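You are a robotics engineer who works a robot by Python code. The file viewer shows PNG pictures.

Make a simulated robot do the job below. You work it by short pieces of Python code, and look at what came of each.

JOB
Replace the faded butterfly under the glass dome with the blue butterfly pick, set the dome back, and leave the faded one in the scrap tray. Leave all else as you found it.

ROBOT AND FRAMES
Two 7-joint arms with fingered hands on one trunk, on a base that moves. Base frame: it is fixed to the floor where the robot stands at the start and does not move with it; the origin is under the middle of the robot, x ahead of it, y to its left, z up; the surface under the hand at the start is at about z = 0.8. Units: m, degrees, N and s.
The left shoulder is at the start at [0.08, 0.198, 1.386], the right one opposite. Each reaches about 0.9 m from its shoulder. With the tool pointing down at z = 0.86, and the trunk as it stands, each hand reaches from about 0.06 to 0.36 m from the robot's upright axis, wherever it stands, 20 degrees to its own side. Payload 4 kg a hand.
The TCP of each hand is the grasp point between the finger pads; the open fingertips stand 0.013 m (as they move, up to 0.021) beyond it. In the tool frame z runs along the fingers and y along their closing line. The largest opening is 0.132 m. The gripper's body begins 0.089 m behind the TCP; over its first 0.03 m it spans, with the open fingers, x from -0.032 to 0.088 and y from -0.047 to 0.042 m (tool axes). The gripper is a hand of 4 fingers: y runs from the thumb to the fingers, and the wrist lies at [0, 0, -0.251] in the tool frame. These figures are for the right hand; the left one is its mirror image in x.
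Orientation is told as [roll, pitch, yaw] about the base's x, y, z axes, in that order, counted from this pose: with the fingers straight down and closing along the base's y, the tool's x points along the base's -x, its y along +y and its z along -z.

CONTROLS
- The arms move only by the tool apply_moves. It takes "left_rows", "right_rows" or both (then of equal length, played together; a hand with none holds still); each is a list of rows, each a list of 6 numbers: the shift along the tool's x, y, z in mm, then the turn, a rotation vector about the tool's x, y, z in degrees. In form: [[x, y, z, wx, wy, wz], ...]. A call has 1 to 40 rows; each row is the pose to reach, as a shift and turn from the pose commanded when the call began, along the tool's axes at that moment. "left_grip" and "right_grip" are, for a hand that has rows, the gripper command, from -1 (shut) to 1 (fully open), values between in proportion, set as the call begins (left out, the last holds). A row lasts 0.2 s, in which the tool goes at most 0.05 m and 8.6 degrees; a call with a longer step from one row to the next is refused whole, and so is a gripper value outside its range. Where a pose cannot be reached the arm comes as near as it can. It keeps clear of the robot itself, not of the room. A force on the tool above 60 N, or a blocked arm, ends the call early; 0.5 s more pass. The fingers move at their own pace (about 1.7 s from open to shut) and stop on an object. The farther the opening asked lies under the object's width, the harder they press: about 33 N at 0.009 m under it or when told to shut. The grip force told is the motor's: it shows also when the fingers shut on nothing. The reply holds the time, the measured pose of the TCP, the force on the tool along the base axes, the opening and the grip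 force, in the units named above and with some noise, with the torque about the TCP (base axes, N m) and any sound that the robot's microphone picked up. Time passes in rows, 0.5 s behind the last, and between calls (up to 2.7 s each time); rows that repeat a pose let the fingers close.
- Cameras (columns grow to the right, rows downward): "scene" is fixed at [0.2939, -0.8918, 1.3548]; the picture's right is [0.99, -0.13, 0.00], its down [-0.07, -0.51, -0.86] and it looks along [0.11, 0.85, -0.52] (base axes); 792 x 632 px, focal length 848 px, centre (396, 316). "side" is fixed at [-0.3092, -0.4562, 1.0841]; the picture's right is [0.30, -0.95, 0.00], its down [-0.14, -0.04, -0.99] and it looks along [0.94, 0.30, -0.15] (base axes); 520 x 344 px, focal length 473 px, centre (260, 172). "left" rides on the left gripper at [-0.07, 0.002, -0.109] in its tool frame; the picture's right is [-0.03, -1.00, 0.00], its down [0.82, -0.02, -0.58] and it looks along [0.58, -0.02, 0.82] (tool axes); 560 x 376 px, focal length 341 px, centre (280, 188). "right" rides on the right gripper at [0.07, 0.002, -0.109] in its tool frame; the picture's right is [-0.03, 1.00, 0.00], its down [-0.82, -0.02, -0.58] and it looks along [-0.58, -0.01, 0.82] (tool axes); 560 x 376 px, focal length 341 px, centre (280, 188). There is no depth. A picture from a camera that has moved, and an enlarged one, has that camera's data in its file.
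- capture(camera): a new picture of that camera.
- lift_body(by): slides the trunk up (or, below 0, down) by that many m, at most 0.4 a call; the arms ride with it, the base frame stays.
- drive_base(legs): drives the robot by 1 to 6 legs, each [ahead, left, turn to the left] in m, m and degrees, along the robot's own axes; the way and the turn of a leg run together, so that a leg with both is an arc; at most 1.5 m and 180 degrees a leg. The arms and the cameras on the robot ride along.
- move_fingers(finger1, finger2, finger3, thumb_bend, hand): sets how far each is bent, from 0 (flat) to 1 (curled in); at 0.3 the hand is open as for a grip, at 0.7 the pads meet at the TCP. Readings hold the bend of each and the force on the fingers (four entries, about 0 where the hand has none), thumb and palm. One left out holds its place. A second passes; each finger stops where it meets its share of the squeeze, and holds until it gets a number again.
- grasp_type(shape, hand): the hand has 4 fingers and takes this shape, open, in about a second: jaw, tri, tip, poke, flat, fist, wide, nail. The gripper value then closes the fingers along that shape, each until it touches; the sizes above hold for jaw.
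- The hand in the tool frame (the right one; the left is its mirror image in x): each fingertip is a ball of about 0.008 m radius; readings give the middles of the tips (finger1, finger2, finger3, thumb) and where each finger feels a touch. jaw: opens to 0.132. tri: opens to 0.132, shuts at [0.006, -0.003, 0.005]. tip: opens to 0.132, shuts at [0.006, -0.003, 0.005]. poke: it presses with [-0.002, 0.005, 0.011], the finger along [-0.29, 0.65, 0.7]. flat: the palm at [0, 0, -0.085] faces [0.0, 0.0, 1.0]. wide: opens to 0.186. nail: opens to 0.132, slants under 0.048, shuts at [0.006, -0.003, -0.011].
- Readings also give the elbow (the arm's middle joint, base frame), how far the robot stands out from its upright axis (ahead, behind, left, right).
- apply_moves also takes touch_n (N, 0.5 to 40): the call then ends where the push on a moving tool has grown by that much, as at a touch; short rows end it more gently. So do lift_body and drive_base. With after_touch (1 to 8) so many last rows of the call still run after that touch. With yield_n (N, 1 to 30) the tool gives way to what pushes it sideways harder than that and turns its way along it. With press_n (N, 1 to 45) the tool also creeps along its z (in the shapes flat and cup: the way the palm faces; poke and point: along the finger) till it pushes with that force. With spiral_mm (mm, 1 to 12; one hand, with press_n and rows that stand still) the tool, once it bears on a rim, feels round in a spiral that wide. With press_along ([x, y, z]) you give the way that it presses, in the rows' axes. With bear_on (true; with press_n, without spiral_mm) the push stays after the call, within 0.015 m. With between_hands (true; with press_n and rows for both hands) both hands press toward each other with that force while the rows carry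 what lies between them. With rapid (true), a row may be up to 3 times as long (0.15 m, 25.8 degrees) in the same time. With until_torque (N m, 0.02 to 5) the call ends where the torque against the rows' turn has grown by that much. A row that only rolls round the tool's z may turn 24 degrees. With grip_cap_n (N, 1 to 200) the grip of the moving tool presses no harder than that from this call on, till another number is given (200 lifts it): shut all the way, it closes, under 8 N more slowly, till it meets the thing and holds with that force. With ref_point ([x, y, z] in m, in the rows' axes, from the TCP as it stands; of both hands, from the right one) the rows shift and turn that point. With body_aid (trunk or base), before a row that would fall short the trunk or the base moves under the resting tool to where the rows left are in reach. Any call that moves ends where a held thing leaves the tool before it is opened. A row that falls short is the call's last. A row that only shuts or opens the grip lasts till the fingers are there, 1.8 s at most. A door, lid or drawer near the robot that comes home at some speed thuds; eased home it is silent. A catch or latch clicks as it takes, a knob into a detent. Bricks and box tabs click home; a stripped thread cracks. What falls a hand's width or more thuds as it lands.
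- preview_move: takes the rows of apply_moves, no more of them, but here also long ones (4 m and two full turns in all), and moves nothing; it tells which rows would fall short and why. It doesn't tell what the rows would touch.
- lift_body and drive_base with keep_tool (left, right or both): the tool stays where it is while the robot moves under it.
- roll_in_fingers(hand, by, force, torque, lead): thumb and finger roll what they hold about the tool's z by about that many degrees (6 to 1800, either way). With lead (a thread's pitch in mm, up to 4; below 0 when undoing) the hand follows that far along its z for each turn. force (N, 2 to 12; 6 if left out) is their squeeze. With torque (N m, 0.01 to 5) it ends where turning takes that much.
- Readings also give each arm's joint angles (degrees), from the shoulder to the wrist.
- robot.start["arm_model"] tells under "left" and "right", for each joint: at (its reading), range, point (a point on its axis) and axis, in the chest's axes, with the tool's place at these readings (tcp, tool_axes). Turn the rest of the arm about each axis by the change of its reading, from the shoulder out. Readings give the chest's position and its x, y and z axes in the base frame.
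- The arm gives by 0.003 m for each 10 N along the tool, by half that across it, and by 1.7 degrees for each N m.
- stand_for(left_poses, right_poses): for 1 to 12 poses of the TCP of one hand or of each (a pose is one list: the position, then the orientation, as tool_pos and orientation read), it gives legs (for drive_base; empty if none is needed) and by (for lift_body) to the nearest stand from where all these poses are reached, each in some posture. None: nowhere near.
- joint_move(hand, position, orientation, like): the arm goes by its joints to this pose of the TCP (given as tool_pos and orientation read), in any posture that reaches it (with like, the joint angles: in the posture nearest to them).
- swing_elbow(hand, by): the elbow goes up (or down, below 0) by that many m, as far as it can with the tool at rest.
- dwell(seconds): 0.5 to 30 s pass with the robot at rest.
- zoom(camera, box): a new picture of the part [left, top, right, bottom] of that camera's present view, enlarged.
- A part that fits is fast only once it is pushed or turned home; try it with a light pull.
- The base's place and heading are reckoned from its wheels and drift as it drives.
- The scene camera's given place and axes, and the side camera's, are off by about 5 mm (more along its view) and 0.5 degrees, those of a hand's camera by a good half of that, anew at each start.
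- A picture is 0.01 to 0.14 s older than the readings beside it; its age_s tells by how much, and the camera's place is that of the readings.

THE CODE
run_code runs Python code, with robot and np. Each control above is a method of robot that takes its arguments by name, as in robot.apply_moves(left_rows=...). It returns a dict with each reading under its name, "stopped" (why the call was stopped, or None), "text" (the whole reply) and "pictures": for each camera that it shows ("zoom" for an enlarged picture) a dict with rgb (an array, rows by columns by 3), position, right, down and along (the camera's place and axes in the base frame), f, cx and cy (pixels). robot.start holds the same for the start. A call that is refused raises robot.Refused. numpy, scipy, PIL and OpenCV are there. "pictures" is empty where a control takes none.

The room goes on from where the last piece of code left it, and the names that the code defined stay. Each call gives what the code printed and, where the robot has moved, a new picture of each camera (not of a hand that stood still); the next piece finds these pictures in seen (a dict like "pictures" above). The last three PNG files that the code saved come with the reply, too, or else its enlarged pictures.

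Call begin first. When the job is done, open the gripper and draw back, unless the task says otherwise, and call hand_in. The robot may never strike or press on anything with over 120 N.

Request:
begin()

```text
The code runs in /workdir/runs/start0.
clock: 0.0
left_tool_pos: [0.3878, -0.0261, 0.9873]
left_orientation: [0.1, 0.0, 0.0]
left_force: [-1.0, -0.3, -0.6]
left_ft_torque: [-0.03, -0.02, 0.0]
left_width: 0.1318
left_finger_force: 0.1
left_shape: jaw
left_bend: [0.3, 0.3, 0.3, 0.3]
left_finger forces: [0.0, 0.0, 0.0, 0.1, 0.0, 0.0]
left_fingertips: [[-0.0184, 0.0736, 0.0051], [0.0184, 0.0732, 0.0044], [0.0187, -0.0743, 0.005], [-0.0173, -0.0737, 0.0049]]
left_joint angles: [-36.0, -16.8, 60.0, 74.7, 106.4, 163.3, -127.6]
left_elbow: [0.1554, 0.1433, 1.1283]
right_tool_pos: [0.2986, -0.4378, 1.0234]
right_orientation: [0.1, 0.0, -0.1]
right_force: [-0.1, 0.5, 0.0]
right_ft_torque: [0.0, -0.03, 0.01]
right_width: 0.1318
right_finger_force: 0.0
right_shape: jaw
right_bend: [0.3, 0.3, 0.3, 0.3]
right_finger forces: [0.0, 0.0, 0.1, 0.0, 0.0, 0.0]
right_fingertips: [[0.0185, 0.0744, 0.0052], [-0.0177, 0.074, 0.0051], [-0.0185, -0.0746, 0.0048], [0.0172, -0.0745, 0.0046]]
right_joint angles: [47.6, -40.8, 86.6, 71.6, 108.1, 161.4, -29.5]
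right_elbow: [0.1033, -0.2251, 1.168]
trunk travel left (down, up): [-0.795, 0.045]
robot x, y, heading: [0.0036, 0.0006, -0.1]
stands out: [0.483, 0.275, 0.307, 0.52]
chest position: [0.001, -0.0007, 1.3839]
chest axes: [[1.0, 0.0, -0.0012], [0.0, 1.0, 0.0009], [0.0012, -0.0009, 1.0]]
at 0 s; pictures: scene, right, left, side
```

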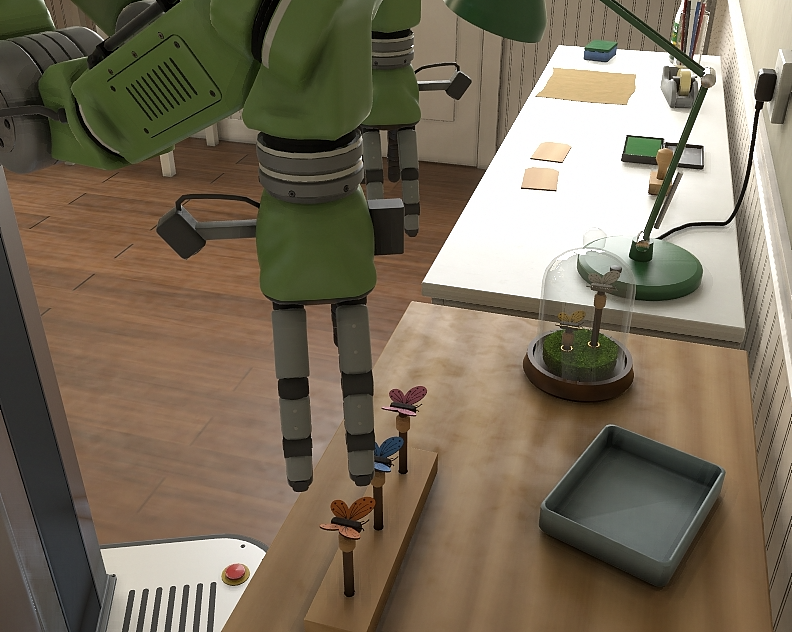

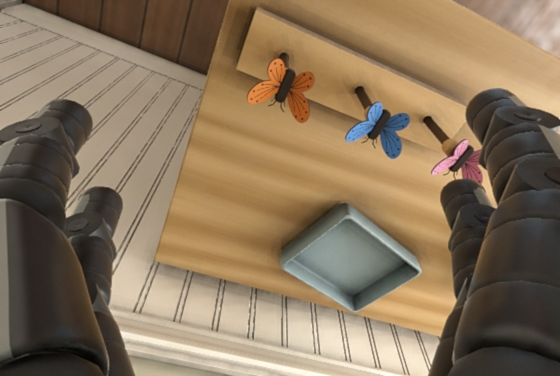

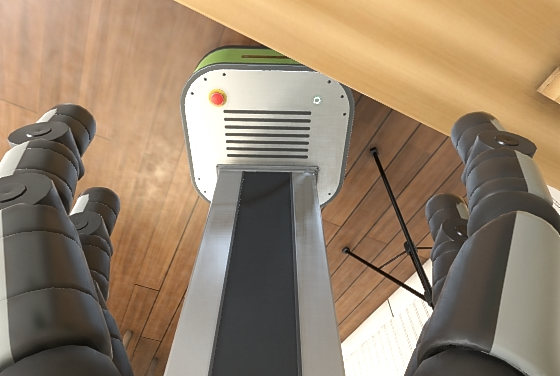

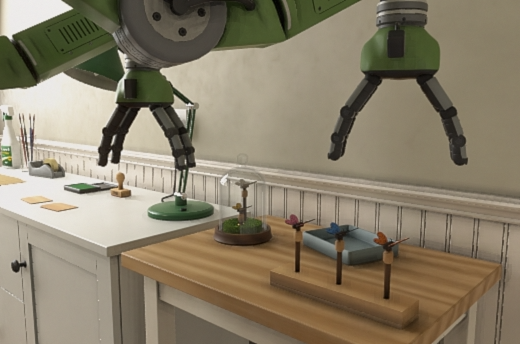

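```python
import json
print(robot.start.keys())
for k,v in robot.start['pictures'].items():
    print(k,{a:(b if a!='rgb' else b.shape) for a,b in v.items()})
print(robot.start['arm_model'])
from PIL import Image
r=robot.zoom(camera='scene',box=[500,210,680,410]); z1=r['pictures']['zoom']
Image.fromarray(z1['rgb']).save('z1.png')
r=robot.zoom(camera='side',box=[195,140,305,255]); z2=r['pictures']['zoom']
Image.fromarray(z2['rgb']).save('z2.png')
r=robot.zoom(camera='scene',box=[280,370,480,632]); z3=r['pictures']['zoom']
Image.fromarray(z3['rgb']).save('z3.png')
print(r['text'])
for z in (z1,z2,z3): print({a:(b if a!='rgb' else b.shape) for a,b in z.items()})
```

```text
dict_keys(['stopped', 'text', 'clock', 'left_tool_pos', 'left_orientation', 'left_force', 'left_ft_torque', 'left_width', 'left_finger_force', 'left_shape', 'left_bend', 'left_finger forces', 'left_fingertips', 'left_joint angles', 'left_elbow', 'right_tool_pos', 'right_orientation', 'right_force', 'right_ft_torque', 'right_width', 'right_finger_force', 'right_shape', 'right_bend', 'right_finger forces', 'right_fingertips', 'right_joint angles', 'right_elbow', 'trunk travel left (down, up)', 'robot x, y, heading', 'stands out', 'chest position', 'chest axes', 'pictures', 'arm_model'])
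scene {'position': array([ 0.2939, -0.8918,  1.3548]), 'right': array([ 0.9919, -0.1271,  0.    ]), 'down': array([-0.0655, -0.5113, -0.8569]), 'along': array([ 0.1089,  0.85  , -0.5155]), 'f': 848.0, 'cx': 396.0, 'cy': 316.0, 'age_s': 0.03, 'rgb': (632, 792, 3)}
right {'position': array([ 0.2319, -0.4366,  1.1316]), 'right': array([ 2.550e-02,  9.997e-01, -3.000e-04]), 'down': array([ 0.8166, -0.0207,  0.5768]), 'along': array([ 0.5766, -0.0149, -0.8169]), 'f': 341.3, 'cx': 280.0, 'cy': 188.0, 'age_s': 0.043, 'rgb': (376, 560, 3)}
left {'position': array([ 0.4583, -0.025 ,  1.0955]), 'right': array([ 0.0259, -0.9997, -0.0017]), 'down': array([-0.815 , -0.0221,  0.5789]), 'along': array([-0.5788, -0.0137, -0.8153]), 'f': 341.3, 'cx': 280.0, 'cy': 188.0, 'age_s': 0.029, 'rgb': (376, 560, 3)}
side {'position': array([-0.3092, -0.4562,  1.0841]), 'right': array([ 0.3029, -0.953 ,  0.    ]), 'down': array([-0.1383, -0.044 , -0.9894]), 'along': array([ 0.9429,  0.2997, -0.1451]), 'f': 472.6, 'cx': 260.0, 'cy': 172.0, 'age_s': 0.021, 'rgb': (344, 520, 3)}
{'left': {'at': [-36.04, -16.83, 60.01, 74.73, 106.38, 163.27, -127.58], 'range': [[-107.0, 107.0], [-66.0, 124.0], [-26.0, 95.0], [2.0, 147.0], [-164.0, 164.0], [-164.0, 164.0], [-172.0, 172.0]], 'point': [[0.0782, 0.1989, 0.1001], [0.0784, 0.1988, 0.0], [0.0392, 0.2273, -0.1608], [0.1535, 0.1441, -0.2584], [0.2369, 0.0834, -0.2443], [0.3851, -0.0243, -0.1469], [0.3852, -0.0244, -0.2169]], 'axis': [[-0.0012, 0.0009, 1.0], [-0.5883, -0.8087, 0.0001], [-0.5883, -0.8087, 0.0001], [-0.5883, -0.8087, 0.0001], [-0.714, 0.5194, -0.4694], [-0.5289, 0.6867, 0.4988], [-0.0014, 0.001, 1.0]], 'slides': [False, False, False, False, False, False, False], 'tcp': [0.3854, -0.0246, -0.3983], 'tool_axes': [[-1.0, -0.0001, -0.0014], [-0.0001,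 1.0, -0.0009], [0.0014, -0.001, -1.0]]}, 'right': {'at': [47.62, -40.75, 86.62, 71.57, 108.14, 161.4, -29.49], 'range': [[-107.0, 107.0], [-66.0, 124.0], [-26.0, 95.0], [2.0, 147.0], [-164.0, 164.0], [-164.0, 164.0], [-172.0, 172.0]], 'point': [[0.0782, -0.1962, 0.1005], [0.0784, -0.1962, 0.0004], [0.0046, -0.1154, -0.127], [0.1029, -0.223, -0.2178], [0.1725, -0.2993, -0.2047], [0.2965, -0.4352, -0.1088], [0.2966, -0.4353, -0.1788]], 'axis': [[0.0012, -0.0009, -1.0], [-0.7387, -0.674, -0.0003], [-0.7387, -0.674, -0.0003], [-0.7387, -0.674, -0.0003], [0.5977, -0.6552, 0.4621], [0.7545, -0.4268, -0.4985], [0.0016, -0.0011, -1.0]], 'slides': [False, False, False, False, False, False, False], 'tcp': [0.2969, -0.4355, -0.3601], 'tool_axes': [[-1.0, 0.0, -0.0016], [0.0, 1.0, -0.0011], [0.0016, -0.0011, -1.0]]}}
2.41 times; it has an f, cx and cy of its own
{'position': array([ 0.2939, -0.8918,  1.3548]), 'right': array([ 0.9919, -0.1271,  0.    ]), 'down': array([-0.0655, -0.5113, -0.8569]), 'along': array([ 0.1089,  0.85  , -0.5155]), 'f': 2679.7, 'cx': -217.0, 'cy': 335.0, 'age_s': 0.03, 'rgb': (632, 792, 3)}
{'position': array([-0.3092, -0.4562,  1.0841]), 'right': array([ 0.3029, -0.953 ,  0.    ]), 'down': array([-0.1383, -0.044 , -0.9894]), 'along': array([ 0.9429,  0.2997, -0.1451]), 'f': 1413.6, 'cx': 289.9, 'cy': 95.7, 'age_s': 0.021, 'rgb': (344, 520, 3)}
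{'position': array([ 0.2939, -0.8918,  1.3548]), 'right': array([ 0.9919, -0.1271,  0.    ]), 'down': array([-0.0655, -0.5113, -0.8569]), 'along': array([ 0.1089,  0.85  , -0.5155]), 'f': 2045.5, 'cx': 434.6, 'cy': -130.3, 'age_s': 0.03, 'rgb': (632, 792, 3)}
at 0 s; pictures: z1.png, z2.png, z3.png
```

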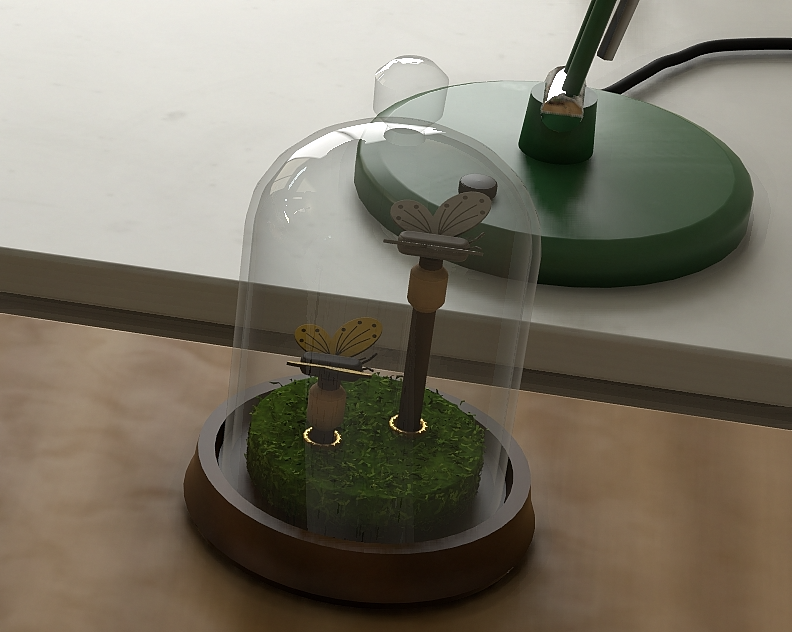

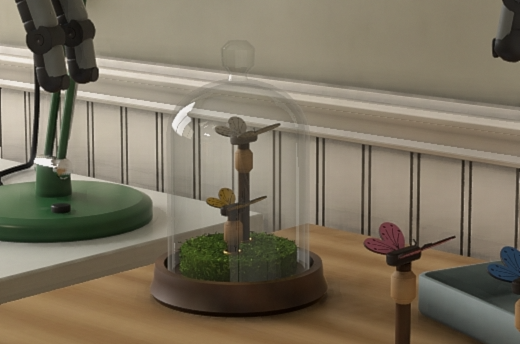

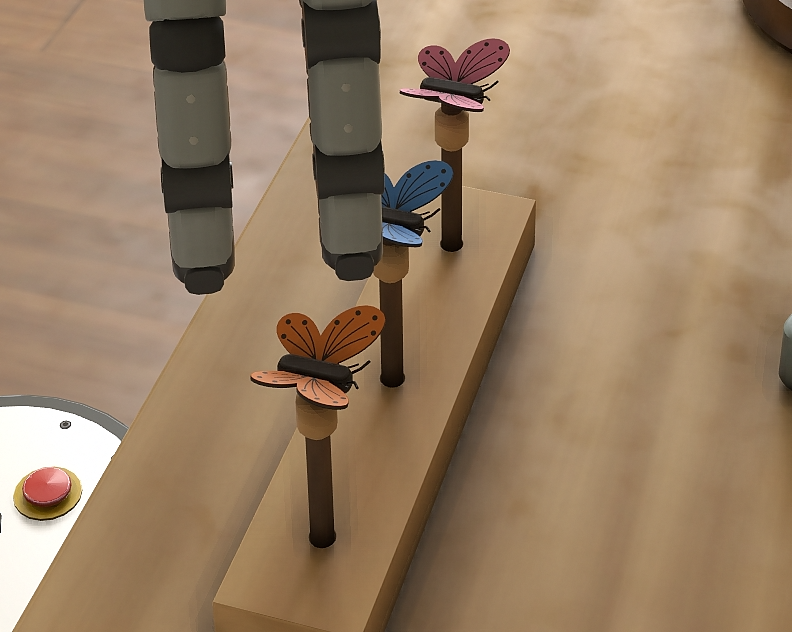

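```python
from scipy.spatial.transform import Rotation as Rot
np.set_printoptions(precision=4,suppress=True,linewidth=150)
def ray(p,u,v):
    d=np.array(p['along'])+np.array(p['right'])*(u-p['cx'])/p['f']+np.array(p['down'])*(v-p['cy'])/p['f']
    return np.array(p['position']),d/np.linalg.norm(d)
def tri(*obs):
    A=np.zeros((3,3));b=np.zeros(3);rs=[ray(*o) for o in obs]
    for o,d in rs:
        M=np.eye(3)-np.outer(d,d);A+=M;b+=M@o
    x=np.linalg.solve(A,b)
    return x,np.array([np.linalg.norm(np.cross(x-o,d)) for o,d in rs])
def onz(p,u,v,z):
    o,d=ray(p,u,v);return o+d*(z-o[2])/d[2]
def proj(p,X):
    d=np.array(X)-p['position'];z=d@p['along']
    return np.array([p['cx']+p['f']*(d@p['right'])/z,p['cy']+p['f']*(d@p['down'])/z])
S=robot.start['pictures']
print('knob',tri((z1,411,91),(z2,237,54)))
print('faded bead',tri((z1,427,288),(z2,243,160)))
print('faded body',tri((z1,431,245),(z2,242,137)))
print('yellow body',tri((z1,330,365),(z2,232,212)))
print('pink bead',tri((z3,451,130),(z2,403,287)))
print('pink body',tri((z3,451,91),(z2,403,257),(S['right'],462,158)))
print('blue body',tri((z3,396,219),(S['side'],339,235),(S['right'],380,124)))
print('orange body',tri((z3,316,370),(S['side'],388,245),(S['right'],286,85)))
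print('orange hole',tri((z3,322,541),(S['side'],387,298),(S['right'],284,57)))
print('blue hole',tri((z3,393,382),(S['side'],338,283),(S['right'],360,91)))
print('pink hole',tri((z3,452,246),(S['side'],297,271),(S['right'],428,121)))
print('tray c',tri((S['scene'],665,567),(S['right'],281,251)))
print('table corner',tri((S['scene'],412,302),(S['side'],121,255)))
for n,(u,v) in dict(a=(412,302),b=(746,350),c=(225,630),d=(770,630)).items(): print(n,onz(S['scene'],u,v,0.8))
for n,(u,v) in dict(a=(541,505),b=(610,425),c=(725,470),d=(667,565)).items(): print('tray',n,onz(S['scene'],u,v,0.83))
r=robot.zoom(camera='side',box=[260,200,430,335]); z4=r['pictures']['zoom']
Image.fromarray(z4['rgb']).save('z1.png')
r=robot.zoom(camera='right',box=[230,20,490,200]); z5=r['pictures']['zoom']
Image.fromarray(z5['rgb']).save('z2.png')
r=robot.zoom(camera='scene',box=[540,255,650,365]); z6=r['pictures']['zoom']
Image.fromarray(z6['rgb']).save('z3.png')
```

```text
knob (array([ 0.5991, -0.1297,  0.971 ]), array([0.0007, 0.0007]))
faded bead (array([ 0.615, -0.128,  0.894]), array([0.0005, 0.0005]))
faded body (array([ 0.6145, -0.1275,  0.9106]), array([0.0005, 0.0005]))
yellow body (array([ 0.5831, -0.1303,  0.865 ]), array([0.001, 0.001]))
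pink bead (array([ 0.376 , -0.2991,  0.8826]), array([0., 0.]))
pink body (array([ 0.374 , -0.2978,  0.8987]), array([0.0023, 0.0015, 0.0029]))
blue body (array([ 0.3451, -0.3651,  0.8976]), array([0.0034, 0.001 , 0.0038]))
orange body (array([ 0.3129, -0.4341,  0.8995]), array([0.0035, 0.0006, 0.0034]))
orange hole (array([ 0.3127, -0.4354,  0.8262]), array([0.003 , 0.0008, 0.0032]))
blue hole (array([ 0.344 , -0.3665,  0.8261]), array([0.0023, 0.0012, 0.0028]))
pink hole (array([ 0.3748, -0.2983,  0.8261]), array([0.0019, 0.001 , 0.0025]))
tray c (array([ 0.5671, -0.4402,  0.8167]), array([0.0096, 0.0096]))
table corner (array([0.4368, 0.0587, 0.7977]), array([0.0004, 0.0004]))
a [0.4363 0.0555 0.8   ]
b [ 0.8142 -0.1078  0.8   ]
c [ 0.217  -0.4346  0.8   ]
d [ 0.6417 -0.489   0.8   ]
tray a [ 0.4899 -0.3612  0.83  ]
tray b [ 0.5882 -0.2608  0.83  ]
tray c [ 0.6707 -0.3383  0.83  ]
tray d [ 0.5721 -0.4408  0.83  ]
at 0 s; pictures: z1.png, z2.png, z3.png
```

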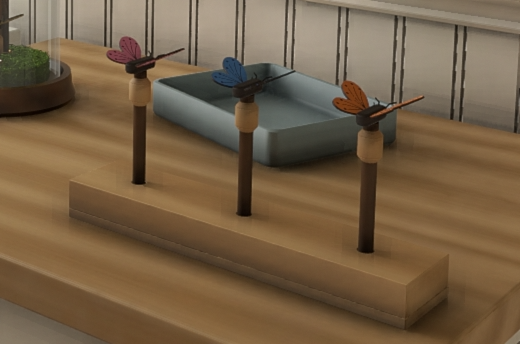

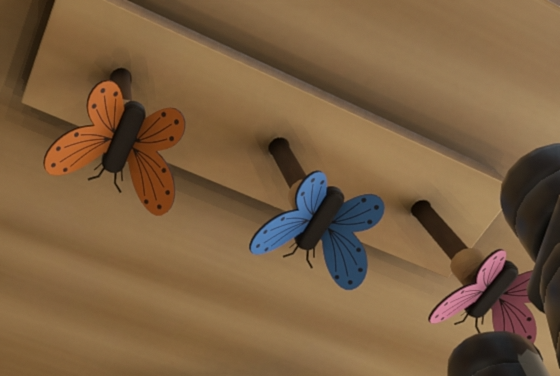

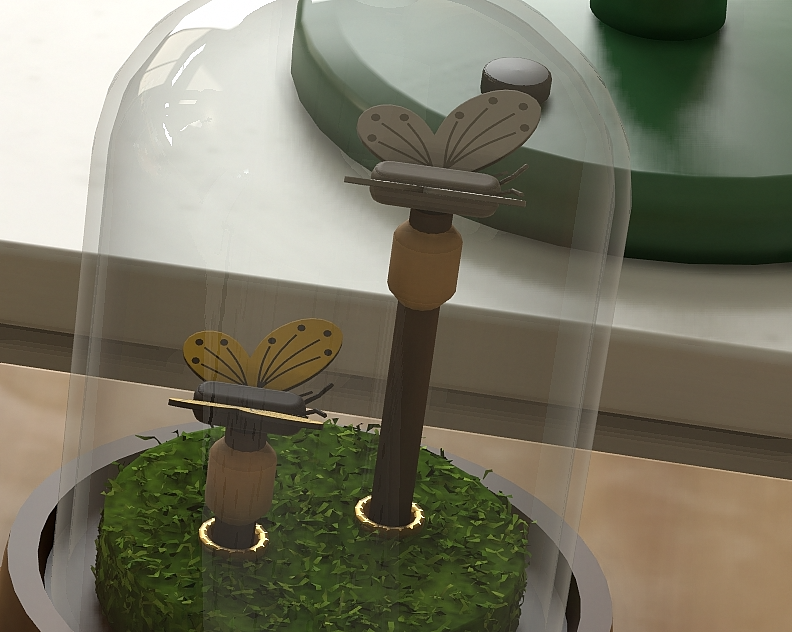

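```python
R0=np.diag([-1.,1,-1])
def R_of(o): return Rot.from_euler('xyz',o,degrees=True).as_matrix()@R0
def o_of(R): return Rot.from_matrix(R@R0.T).as_euler('xyz',degrees=True)
last=dict(robot.start)
def upd(r):
    global last
    for k,v in r.items():
        if k!='pictures': last[k]=v
    return r
def pose(h): return np.array(last[h+'_tool_pos']),R_of(last[h+'_orientation'])
def show(h,r=None):
    r=r or last
    print(h,'pos',r[h+'_tool_pos'],'ori',r[h+'_orientation'],'F',r[h+'_force'],'T',r[h+'_ft_torque'],'w',r[h+'_width'],'gf',r[h+'_finger_force'],'stop',r.get('stopped'))
def save(p,n): Image.fromarray(p['rgb']).save(n)
def zoom(cam,box,n=None):
    r=robot.zoom(camera=cam,box=[int(b) for b in box]); p=r['pictures']['zoom']
    if n: save(p,n)
    return p
def cap(cam):
    r=robot.capture(camera=cam); return r['pictures'][cam]
r=upd(robot.grasp_type(shape='tip',hand='right'))
print(r['text'])
for g in (0,-0.6,-1):
    r=upd(robot.apply_moves(right_rows=[[0]*6]*3,right_grip=g))
    print(g,r['right_width'],r['right_fingertips'],r['right_bend'])
    if g==-0.6:
        zoom('side',[300,0,500,200],'z1.png'); zoom('scene',[180,260,480,560],'z2.png')
print(r['text'])
print('lamp shade',tri((S['scene'],495,10),(S['side'],100,62)))
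print('lamp base',tri((S['scene'],640,262),(S['side'],181,206)))
print('lamp elbow',tri((S['scene'],708,77),(S['side'],193,106)))
```

```text
clock: 0.9
left_tool_pos: [0.388, -0.0259, 0.9876]
left_orientation: [0.1, 0.0, 0.0]
left_force: [0.7, -0.1, 0.1]
left_ft_torque: [-0.02, 0.03, 0.01]
left_width: 0.1318
left_finger_force: 0.2
left_shape: jaw
left_bend: [0.3, 0.3, 0.3, 0.3]
left_finger forces: [0.0, 0.0, 0.0, 0.0, 0.1, 0.0]
left_fingertips: [[-0.0184, 0.0736, 0.0051], [0.0184, 0.0732, 0.0044], [0.0187, -0.0743, 0.005], [-0.0173, -0.0737, 0.0049]]
left_joint angles: [-36.0, -16.9, 60.3, 74.4, 106.3, 163.4, -127.7]
left_elbow: [0.1535, 0.1472, 1.1268]
right_tool_pos: [0.2988, -0.4376, 1.0235]
right_orientation: [0.2, 0.1, -0.1]
right_force: [-0.2, 0.1, -1.3]
right_ft_torque: [0.02, 0.0, 0.0]
right_width: 0.1318
right_finger_force: 0.1
right_shape: tip
right_bend: [0.3, 0.3, 0.3, 0.3]
right_finger forces: [0.0, 0.0, 0.0, 0.0, 0.0, 0.1]
right_fingertips: [[0.0185, 0.0744, 0.0052], [-0.0177, 0.074, 0.0051], [-0.0185, -0.0746, 0.0048], [0.0172, -0.0745, 0.0046]]
right_joint angles: [47.6, -40.7, 86.8, 71.3, 108.0, 161.5, -29.5]
right_elbow: [0.1, -0.223, 1.1657]
trunk travel left (down, up): [-0.795, 0.045]
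robot x, y, heading: [0.0036, 0.0006, -0.1]
stands out: [0.483, 0.275, 0.307, 0.52]
chest position: [0.001, -0.0007, 1.3839]
chest axes: [[1.0, 0.0, -0.0011], [0.0, 1.0, 0.0009], [0.0011, -0.0009, 1.0]]
0 0.0656 [[0.0184, 0.0398, 0.0042], [-0.0181, 0.0403, 0.0048], [-0.0178, -0.0402, 0.0049], [0.0174, -0.0409, 0.0051]] [0.5, 0.5, 0.5, 0.5]
-0.6 0.0264 [[0.0175, 0.0212, 0.0053], [-0.0186, 0.0209, 0.0053], [-0.0182, -0.0207, 0.0047], [0.0178, -0.0211, 0.0049]] [0.62, 0.63, 0.63, 0.62]
-1 0.0002 [[0.0184, 0.0048, 0.0053], [-0.0187, 0.004, 0.0054], [-0.0188, -0.0046, 0.005], [0.0185, -0.0037, 0.0039]] [0.71, 0.72, 0.72, 0.71]
clock: 7.3
left_tool_pos: [0.3881, -0.0259, 0.9876]
left_orientation: [0.1, 0.0, 0.0]
left_force: [-0.1, -0.4, 0.1]
left_mean force: [-0.01, 0.06, -0.05]
left_ft_torque: [-0.02, -0.02, 0.01]
left_width: 0.1318
left_finger_force: 0.1
left_shape: jaw
left_bend: [0.3, 0.3, 0.3, 0.3]
left_finger forces: [0.1, 0.0, 0.1, 0.1, 0.1, 0.1]
left_fingertips: [[-0.0184, 0.0736, 0.0051], [0.0184, 0.0732, 0.0044], [0.0187, -0.0743, 0.005], [-0.0173, -0.0737, 0.0049]]
left_joint angles: [-36.0, -16.8, 60.3, 74.4, 106.3, 163.4, -127.7]
left_elbow: [0.1535, 0.1472, 1.1268]
right_tool_pos: [0.2982, -0.4371, 1.0244]
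right_orientation: [0.2, 0.1, -0.1]
right_force: [1.0, 0.8, -0.6]
right_mean force: [0.0, 0.13, 0.09]
right_ft_torque: [-0.01, 0.0, -0.04]
right_width: 0.0002
right_finger_force: 32.9
right_shape: tip
right_bend: [0.71, 0.72, 0.72, 0.71]
right_finger forces: [0.0, 0.1, 0.0, 0.0, 0.1, 0.1]
right_fingertips: [[0.0184, 0.0048, 0.0053], [-0.0187, 0.004, 0.0054], [-0.0188, -0.0046, 0.005], [0.0185, -0.0037, 0.0039]]
right_joint angles: [47.7, -41.3, 87.2, 71.5, 107.9, 161.6, -29.7]
right_elbow: [0.1059, -0.2228, 1.1683]
right joints allow a turn about the tool's z of: [200.0, 0.0]
trunk travel left (down, up): [-0.795, 0.045]
robot x, y, heading: [0.0036, 0.0006, -0.1]
stands out: [0.483, 0.275, 0.307, 0.495]
chest position: [0.001, -0.0007, 1.3839]
chest axes: [[1.0, 0.0, -0.0012], [0.0, 1.0, 0.0009], [0.0012, -0.0009, 1.0]]
lamp shade (array([0.545 , 0.1573, 1.1552]), array([0.0129, 0.0129]))
lamp base (array([0.7574, 0.0936, 0.8206]), array([0.0024, 0.0024]))
lamp elbow (array([0.7956, 0.0737, 1.0757]), array([0.0001, 0.0001]))
at 7 s; pictures: scene, right, side, z1.png, z2.png
```

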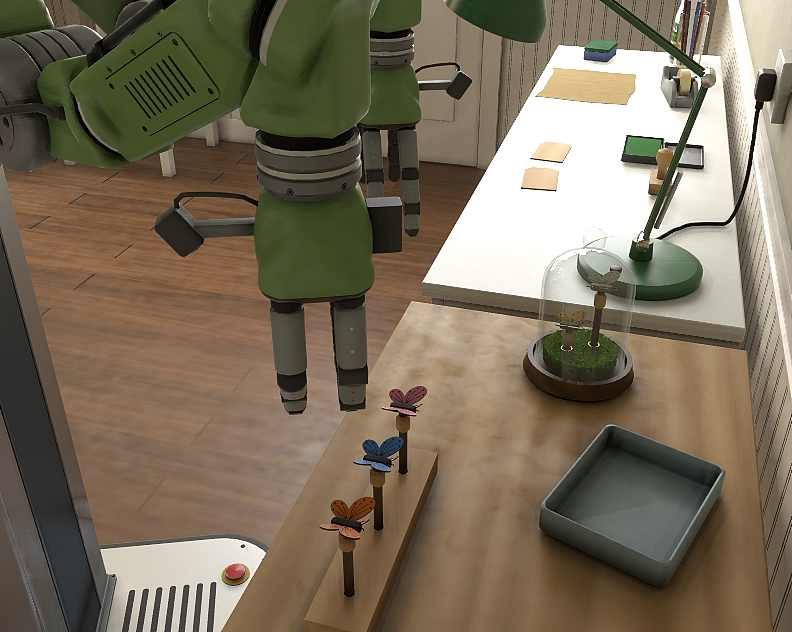

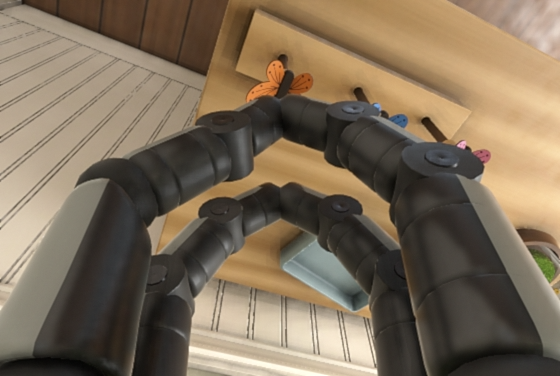

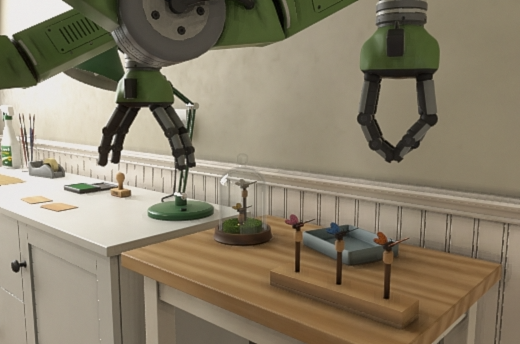

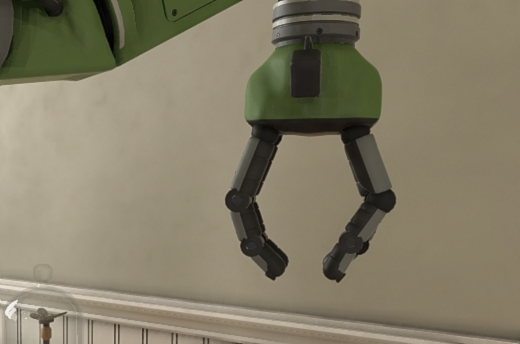

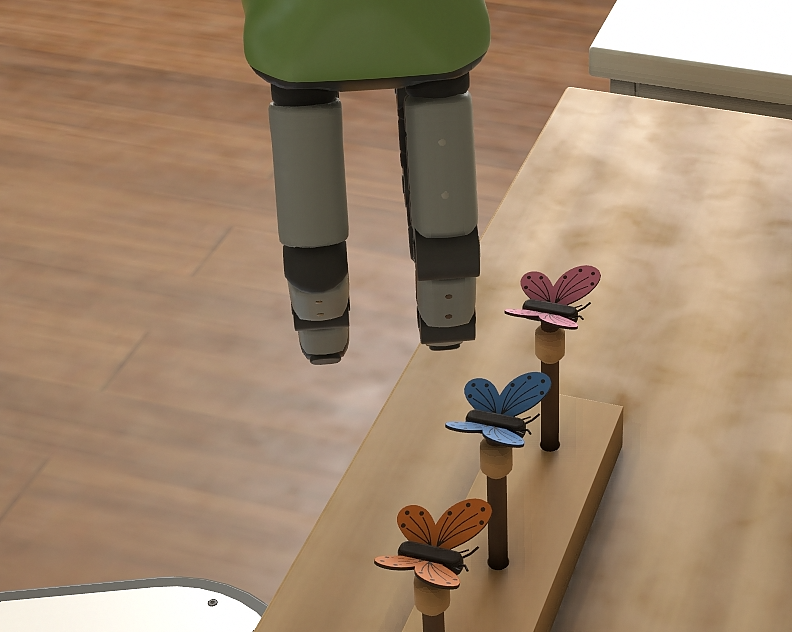

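```python
r=upd(robot.apply_moves(right_rows=[[0]*6]*2,right_grip=0,grip_cap_n=10))
for b in (0.55,0.62,0.66,0.75):
    r=upd(robot.move_fingers(hand='right',finger1=b,thumb_bend=b,finger2=0.4,finger3=0.4))
    print(b,r['right_width'],r['right_finger_force'],r['right_finger forces'],r['right_fingertips'],r['right_bend'])
    if b==0.66: zoom('side',[350,80,450,175],'z1.png')
r=upd(robot.move_fingers(hand='right',finger1=0.5,thumb_bend=0.5))
for n,p in dict(knob=[0.606,-0.113,0.975],knob_up=[0.606,-0.113,1.10],faded=[0.622,-0.112,0.899],blue=[0.352,-0.35,0.888],tray=[0.58,-0.35,0.85],park=[0.477,-0.064,0.96]).items():
    r=robot.stand_for(right_poses=[p+[0,0,66]]);print(n,r['text'])
r=robot.stand_for(left_poses=[[0.599,-0.13,0.975,0,0,-24],[0.599,-0.13,1.10,0,0,-24]]);print(r['text'])
```

```text
0.55 0.0508 0.0 [0.1, 0.0, 0.1, 0.1, 0.0, 0.0] [[0.0176, 0.0333, 0.0044], [-0.0183, 0.0564, 0.0049], [-0.0174, -0.056, 0.005], [0.0176, -0.0326, 0.0049]] [0.55, 0.41, 0.41, 0.55]
0.62 0.0291 0.0 [0.0, 0.0, 0.0, 0.0, 0.0, 0.0] [[0.0184, 0.0235, 0.005], [-0.0183, 0.0576, 0.0042], [-0.0183, -0.0571, 0.0055], [0.0181, -0.0207, 0.0041]] [0.61, 0.4, 0.4, 0.62]
0.66 0.0147 0.2 [0.0, 0.0, 0.0, 0.0, 0.0, 0.1] [[0.0186, 0.0148, 0.0054], [-0.0183, 0.0576, 0.0042], [-0.0183, -0.0571, 0.0055], [0.0185, -0.0153, 0.0049]] [0.66, 0.4, 0.4, 0.66]
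0.75 0.0002 0.1 [0.0, 0.1, 0.0, 0.0, 0.0, 0.0] [[0.0175, 0.0079, 0.0019], [-0.0183, 0.0576, 0.0042], [-0.0183, -0.0571, 0.0055], [0.0175, -0.0034, 0.0022]] [0.71, 0.4, 0.4, 0.71]
knob legs: [[0.075, 0.0, 0.0]]
by: 0.0
knob_up legs: [[0.075, 0.0, 0.0]]
by: 0.0
faded legs: [[0.075, 0.0, 0.0]]
by: -0.1
blue legs: []
by: 0.0
tray legs: [[0.075, -0.075, 0.0]]
by: 0.0
park legs: [[0.0, 0.075, 0.0]]
by: 0.0
legs: [[0.075, -0.075, 0.0]]
by: -0.1
at 14 s; pictures: scene, right, side, z1.png
```

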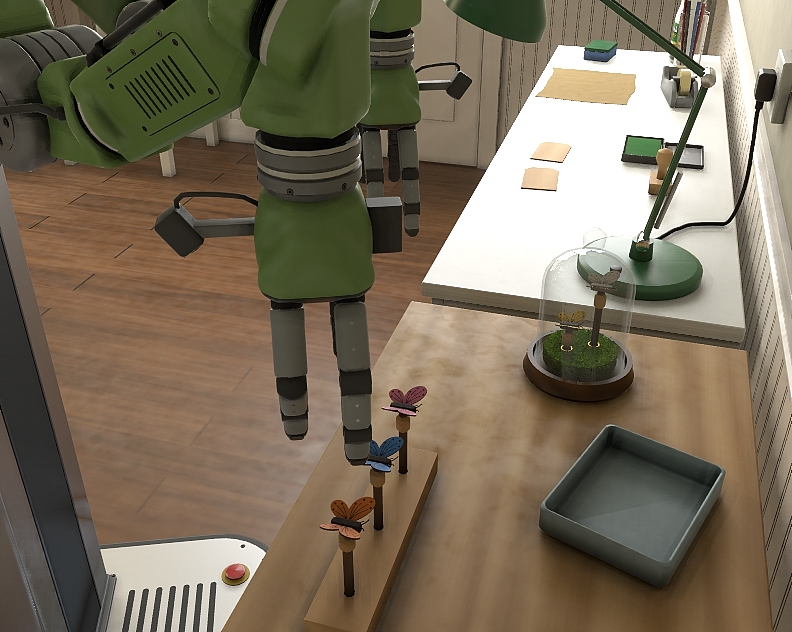

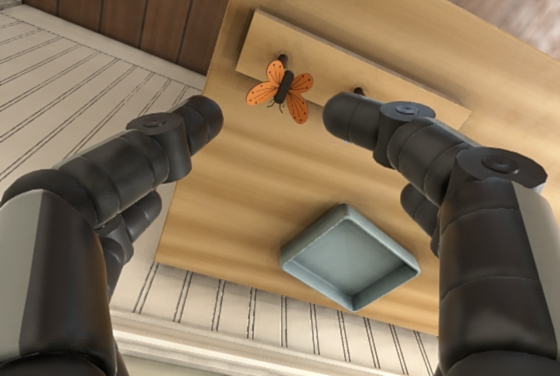

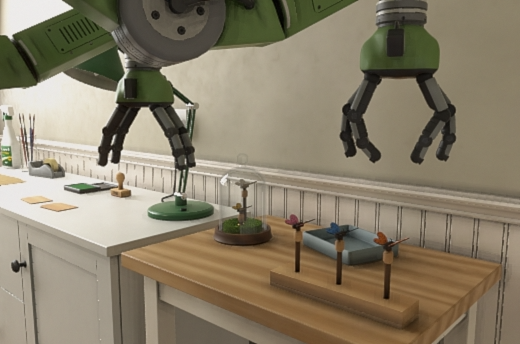

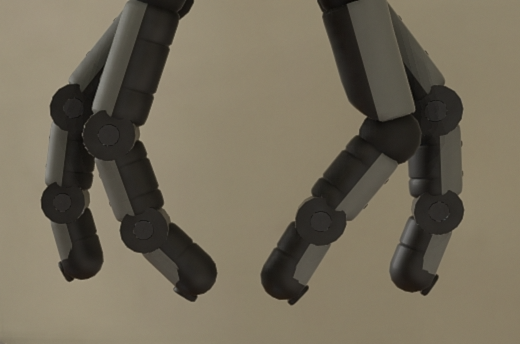

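```python
b,e=tri((S['scene'],236,572),(S['left'],217,97));print('estop',b,e)
for n,(u,v) in dict(fl=(190,75),f1=(225,47),f2=(262,47),fr=(350,95),l=(181,110),r=(355,130),rb=(335,200)).items(): print(n,onz(S['left'],u,v,b[2]-0.02), onz(S['left'],u,v,b[2]-0.1))
print(onz(S['scene'],265,548,b[2]-0.02),onz(S['scene'],230,538,b[2]-0.02),onz(S['scene'],110,545,b[2]-0.02))
zoom('side',[0,200,260,344],'z1.png')
zoom('side',[260,200,520,344],'z2.png')
for n,(u,v) in dict(c1=(121,255),c2=(500,263),c3=(410,344),c4=(350,344)).items(): print(n,onz(S['side'],u,v,0.8))
for dx,dy in ((0.1,0),(0.1,-0.05),(0.13,-0.05)):
  for dz in (0,-0.1):
    P=[[0.606,-0.113,0.975],[0.606,-0.113,1.10],[0.622,-0.112,0.899],[0.352,-0.35,0.888],[0.352,-0.35,0.97],[0.58,-0.35,0.85],[0.477,-0.064,0.96],[0.477,-0.064,1.10]]
    P=[[p[0]-dx,p[1]-dy,p[2]-dz,0,0,66] for p in P]
    print(dx,dy,dz,robot.stand_for(right_poses=P)['text'].replace('\n',' '))
```

```text
estop [0.1507 0.1242 0.2659] [0.0058 0.0058]
fl [0.1917 0.1921 0.2459] [0.1666 0.2126 0.1659]
f1 [0.2598 0.1012 0.2459] [0.2411 0.113  0.1659]
f2 [0.2621 0.0138 0.2459] [0.2436 0.0175 0.1659]
fr [ 0.1516 -0.2107  0.2459] [ 0.1227 -0.2282  0.1659]
l [0.0994 0.2274 0.2459] [0.0656 0.2511 0.1659]
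r [ 0.0543 -0.2384  0.2459] [ 0.0163 -0.2585  0.1659]
rb [-0.1863 -0.2126  0.2459] [-0.247  -0.2303  0.1659]
[0.2019 0.1873 0.2459] [0.1404 0.2189 0.2459] [-0.0674  0.2288  0.2459]
c1 [0.4299 0.0537 0.8   ]
c2 [ 0.5966 -0.6194  0.8   ]
c3 [ 0.2468 -0.4668  0.8   ]
c4 [ 0.2252 -0.3987  0.8   ]
0.1 0 0 legs: None by: None
0.1 0 -0.1 legs: None by: None
0.1 -0.05 0 legs: None by: None
0.1 -0.05 -0.1 legs: None by: None
0.13 -0.05 0 legs: None by: None
0.13 -0.05 -0.1 legs: None by: None
at 14 s; pictures: scene, side, z1.png, z2.png
```

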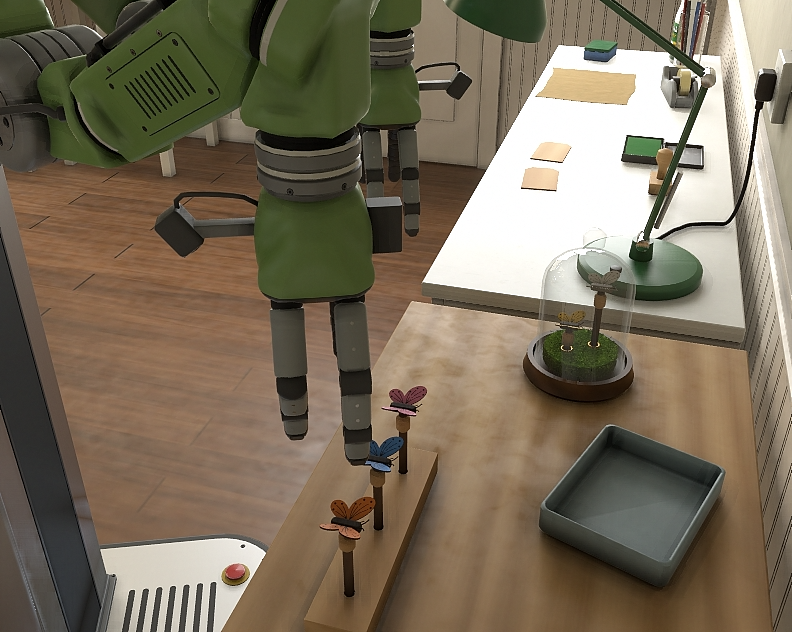

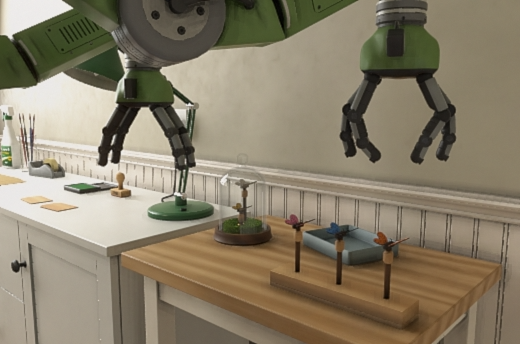

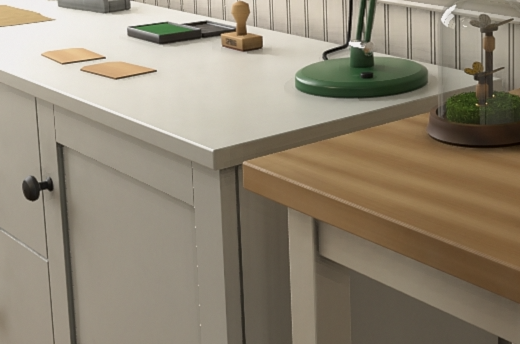

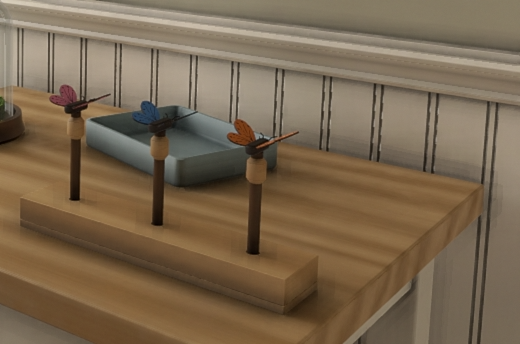

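```python
from scipy.optimize import least_squares
AM=robot.start['arm_model']
def rotm(a,t):
    K=np.array([[0,-a[2],a[1]],[a[2],0,-a[0]],[-a[1],a[0],0]]);return np.eye(3)+np.sin(t)*K+(1-np.cos(t))*K@K
def fk(h,q,pts=False):
    m=AM[h];R=np.eye(3);t=np.zeros(3);P=[]
    for i in range(7):
        a=np.array(m['axis'][i]);a=a/np.linalg.norm(a);p=np.array(m['point'][i])
        P.append(R@p+t)
        Ri=rotm(a,np.radians(q[i]-m['at'][i]))
        t=R@(p-Ri@p)+t;R=R@Ri
    T=np.array(m['tool_axes']).T
    if pts: return np.array(P+[R@np.array(m['tcp'])+t])
    return R@np.array(m['tcp'])+t,R@T
def ik(h,p,R,q0=None,chest=np.array([0.001,-0.0007,1.3839]),hd=0,tries=3,margin=2):
    m=AM[h];lo=np.array(m['range'])[:,0]+margin;hi=np.array(m['range'])[:,1]-margin
    Rc=rotm([0,0,1],np.radians(hd));pl=Rc.T@(np.array(p)-chest);Rl=Rc.T@R
    best=None
    rng=np.random.default_rng(0)
    for k in range(tries):
        s=np.clip(np.array(q0 if q0 is not None else m['at'],float),lo+.1,hi-.1) if k==0 else lo+(hi-lo)*rng.random(7)
        def f(q):
            a,B=fk(h,q);return np.r_[(a-pl)*1000,Rot.from_matrix(B@Rl.T).as_rotvec()*300,(q-s)*0.002]
        o=least_squares(f,s,bounds=(lo,hi),max_nfev=60)
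        e=np.linalg.norm(o.fun[:6])
        if best is None or e<best[0]: best=(e,o.x)
        if e<0.5:break
    return best
print(fk('right',last['right_joint angles'])[0]+last['chest position'],last['right_tool_pos'])
import time;t0=time.time()
for z in (0.85,0.9,0.97,1.03,1.1,1.2):
    s=''
    for rr in np.arange(0.1,0.66,0.05):
        e,q=ik('right',[0.08+rr,-0.198,z],R_of([0,0,0]),tries=1,margin=0.5)
        s+='%5.0f'%e
    print(z,s)
print(np.arange(0.1,0.66,0.05),time.time()-t0)
```

```text
[ 0.2964 -0.4355  1.0247] [0.2982, -0.4371, 1.0244]
0.85     0    0    0    0    0    0    0    0    0    0   14   50
0.9     0    0    0    0    0    0    0    0    0    0    0   35
0.97     0    0    0    0    0    0    0    0    0    0    0   19
1.03    16   19   10    0    0    0    0    0    0    0    0    9
1.1    72   69   62   40   42   36   17    0    0    0    0    4
1.2   152  140  131  112  112  108   80   33    0    0    0    6
[0.1  0.15 0.2  0.25 0.3  0.35 0.4  0.45 0.5  0.55 0.6  0.65] 12.962193012237549
at 14 s; pictures: none, as the robot has not moved
```

```python
def row_to(p0,Ra,p,R):
    return list(Ra.T@(np.array(p)-p0)*1000)+list(np.degrees(Rot.from_matrix(Ra.T@R).as_rotvec()))
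def preview(h,wps):
    p0,Ra=pose(h)
    rows=[row_to(p0,Ra,w[:3],R_of(w[3:])) for w in wps]
    r=robot.preview_move(**{h+'_rows':[[float(x) for x in a] for a in rows]});print(r['text'])
preview('right',[[0.45,-0.3,1.03,0,0,66],[0.606,-0.113,1.03,0,0,66],[0.606,-0.113,0.975,0,0,66],[0.606,-0.113,1.10,0,0,66],[0.622,-0.112,0.899,0,0,66],[0.58,-0.35,0.85,0,0,66],[0.352,-0.35,0.888,0,0,66],[0.352,-0.35,0.98,0,0,66],[0.477,-0.064,0.96,0,0,66],[0.477,-0.064,1.1,0,0,66]])
for p in [[0.606,-0.113,0.975],[0.606,-0.113,1.10],[0.622,-0.112,0.899],[0.58,-0.35,0.85],[0.352,-0.35,0.888],[0.352,-0.35,0.98],[0.477,-0.064,0.96],[0.477,-0.064,1.1]]:
    print(p,ik('right',p,R_of([0,0,66]),tries=1))
```

```text
right hand would fall short: row 1, 2, 3, 4, 5, 6, 9, 10 (row 1: the arm would meet the robot's body; short by 0.203 m and 66.0 degrees; no clear posture reaches the last pose from here; it does with the base -0.071 m ahead and 0.071 to the left; it does with the tool turned by [14.0, -6.0, 0.0] degrees about the base axes; with body_aid the robot looks for a place from which the rows are in reach)
right fingertips at the last pose, as now bent (base frame): [[0.447, -0.069, 1.093], [0.431, -0.023, 1.094], [0.536, -0.069, 1.094], [0.495, -0.091, 1.093]]
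[0.606, -0.113, 0.975] (np.float64(0.00021842694280380632), array([ -9.072 ,  21.8654,  41.3193,  41.2012, 131.8812, 131.7857, -15.0996]))
[0.606, -0.113, 1.1] (np.float64(0.0001820870413753207), array([ -9.0567,  25.7709,  56.6844,  34.0704, 110.8389, 158.5188, -36.1471]))
[0.622, -0.112, 0.899] (np.float64(0.00034931102800778055), array([ -8.9207,  29.4612,  27.4849,  34.7547, 143.5042, 111.9999,  -3.6399]))
[0.58, -0.35, 0.85] (np.float64(0.0003170860982576177), array([ 16.9846,  23.2847,  28.5691,  34.7409, 147.0036, 104.8495, -26.017 ]))
[0.352, -0.35, 0.888] (np.float64(7.348048664082687e-05), array([ 29.3034, -38.2236,  65.7427,  72.7161, 136.1996, 124.9297, -49.1182]))
[0.352, -0.35, 0.98] (np.float64(3.1461171440328326e-05), array([ 29.3075, -44.5404,  82.8874,  72.6309, 122.7187, 144.3882, -62.6012]))
[0.477, -0.064, 0.96] (np.float64(0.00010375927219088834), array([-18.5099, -10.5446,  60.2733,  60.7151, 123.7157, 143.1839, -13.8283]))
[0.477, -0.064, 1.1] (np.float64(11.463818877494344), array([-18.4862, -11.8262,  93.    ,  37.193 , 107.6534, 162.    , -29.9075]))
at 14 s; pictures: scene, side
```

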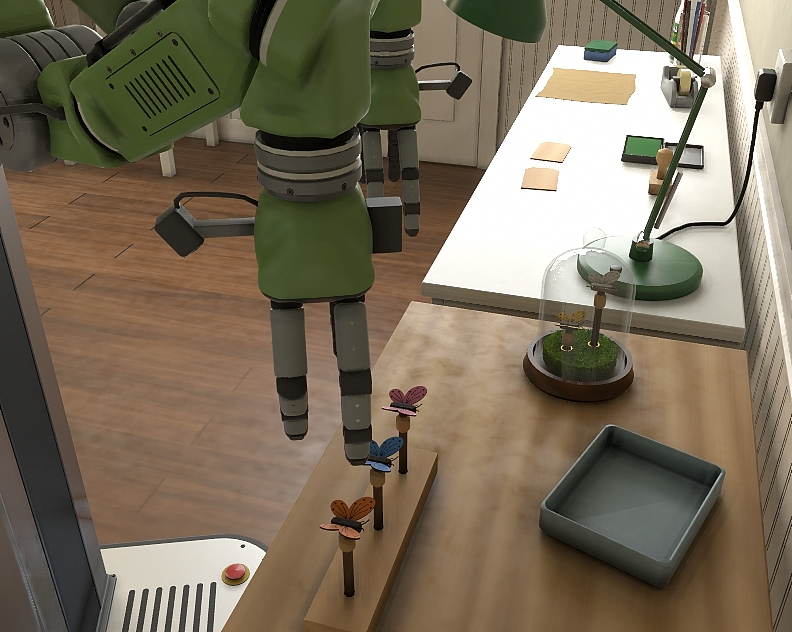

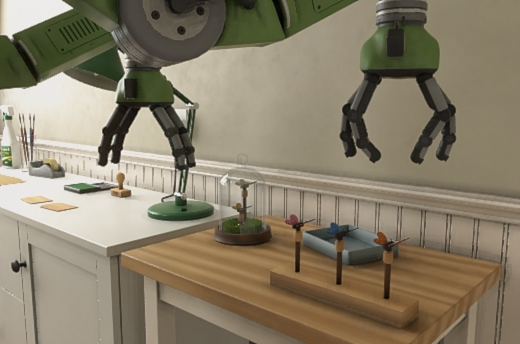

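```python
from scipy.spatial.transform import Slerp
cmd={}
def cpose(h):
    return cmd[h] if h in cmd else pose(h)
def path_rows(h,wps,step=0.03,astep=7.0,hold=1):
    p0,Ra=cpose(h);rows=[];pp,Rp=p0,Ra
    for p,R in wps:
        p=np.array(p,float)
        ang=np.degrees(Rot.from_matrix(Rp.T@R).magnitude())
        n=max(1,int(np.ceil(np.linalg.norm(p-pp)/step)),int(np.ceil(ang/astep)))
        rv=Rot.from_matrix(Rp.T@R).as_rotvec()
        for i in range(1,n+1):
            s=i/n
            rows.append([float(x) for x in row_to(p0,Ra,pp+(p-pp)*s,Rp@Rot.from_rotvec(rv*s).as_matrix())])
        pp,Rp=p,R
    rows+= [rows[-1]]*hold
    return rows,pp,Rp
def go(h,wps,step=0.03,astep=7.0,hold=1,check=True,quiet=False,**kw):
    wps=[(w[:3],R_of(w[3:])) if len(w)==6 else w for w in wps]
    rows,pe,Re=path_rows(h,wps,step,astep,hold)
    assert len(rows)<=40,len(rows)
    if check:
        t=robot.preview_move(**{h+'_rows':rows})['text']
        if 'short' in t: print('NOT MOVED:',t);return None
    r=upd(robot.apply_moves(**{h+'_rows':rows},**kw))
    pm,Rm=pose(h)
    err=np.linalg.norm(pm-pe);ea=np.degrees(Rot.from_matrix(Rm.T@Re).magnitude())
    # the commanded pose is not known exactly: always plan from the measured pose
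    if not quiet:
        show(h,r);print('   err mm',np.round((pm-pe)*1000,1),'deg',round(ea,2),'sound' , r.get('sound'))
    return r
preview('left',[[0.27,0.05,0.98,0,0,20],[0.24,0.22,0.98,0,0,50],[0.17,0.40,0.98,0,0,80]])
r=go('left',[[0.27,0.05,0.98,0,0,20]],touch_n=None) if False else go('left',[[0.28,0.04,0.98,0,0,10]])
print(r['text'] if r else None)
```

```text
left hand would fall short: row 2, 3 (row 2: the arm would meet the robot's body; short by 0.007 m and 1.0 degrees; another posture of the arm reaches the last pose; with body_aid the robot looks for a place from which the rows are in reach)
left fingertips at the last pose, as now bent (base frame): [[0.099, 0.431, 0.973], [0.093, 0.396, 0.973], [0.238, 0.37, 0.973], [0.245, 0.405, 0.973]]
left pos [0.2786, 0.0389, 0.9783] ori [-0.2, -0.1, 10.1] F [0.4, -0.2, 0.2] T [-0.02, 0.0, -0.02] w 0.1318 gf 0.1 stop None
   err mm [-1.4 -1.1 -1.7] deg 0.24 sound None
clock: 16.4
left_tool_pos: [0.2786, 0.0389, 0.9783]
left_orientation: [-0.2, -0.1, 10.1]
left_force: [0.4, -0.2, 0.2]
left_ft_torque: [-0.02, 0.0, -0.02]
left_width: 0.1318
left_finger_force: 0.1
left_shape: jaw
left_bend: [0.3, 0.3, 0.3, 0.3]
left_finger forces: [0.1, 0.0, 0.0, 0.0, 0.0, 0.1]
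left_fingertips: [[-0.0184, 0.0736, 0.0051], [0.0184, 0.0732, 0.0044], [0.0187, -0.0743, 0.005], [-0.0173, -0.0737, 0.0049]]
left_joint angles: [-38.4, -49.0, 66.4, 96.2, 118.9, 149.3, -102.7]
left_elbow: [0.0475, 0.2229, 1.1412]
right_tool_pos: [0.2972, -0.4352, 1.025]
right_orientation: [0.2, 0.1, -0.1]
right_force: [0.3, -0.5, -0.4]
right_ft_torque: [0.0, 0.02, -0.03]
right_width: 0.0668
right_finger_force: 0.0
right_shape: fingers
right_bend: [0.5, 0.4, 0.4, 0.5]
right_finger forces: [0.1, 0.0, 0.0, 0.0, 0.1, 0.0]
right_fingertips: [[0.018, 0.0409, 0.0064], [-0.0183, 0.0576, 0.0042], [-0.0183, -0.0571, 0.0055], [0.0178, -0.0408, 0.0063]]
right_joint angles: [47.7, -38.1, 80.0, 75.7, 107.4, 162.2, -30.3]
right_elbow: [0.1032, -0.2235, 1.167]
left joints allow a turn about the tool's z of: [80.0, -280.0]
trunk travel left (down, up): [-0.795, 0.045]
robot x, y, heading: [0.0036, 0.0006, -0.1]
stands out: [0.373, 0.275, 0.359, 0.511]
chest position: [0.0013, -0.0001, 1.4001]
chest axes: [[1.0, 0.0, -0.0006], [0.0, 1.0, 0.0005], [0.0006, -0.0005, 1.0]]
at 16 s; pictures: scene, right, left, side
```

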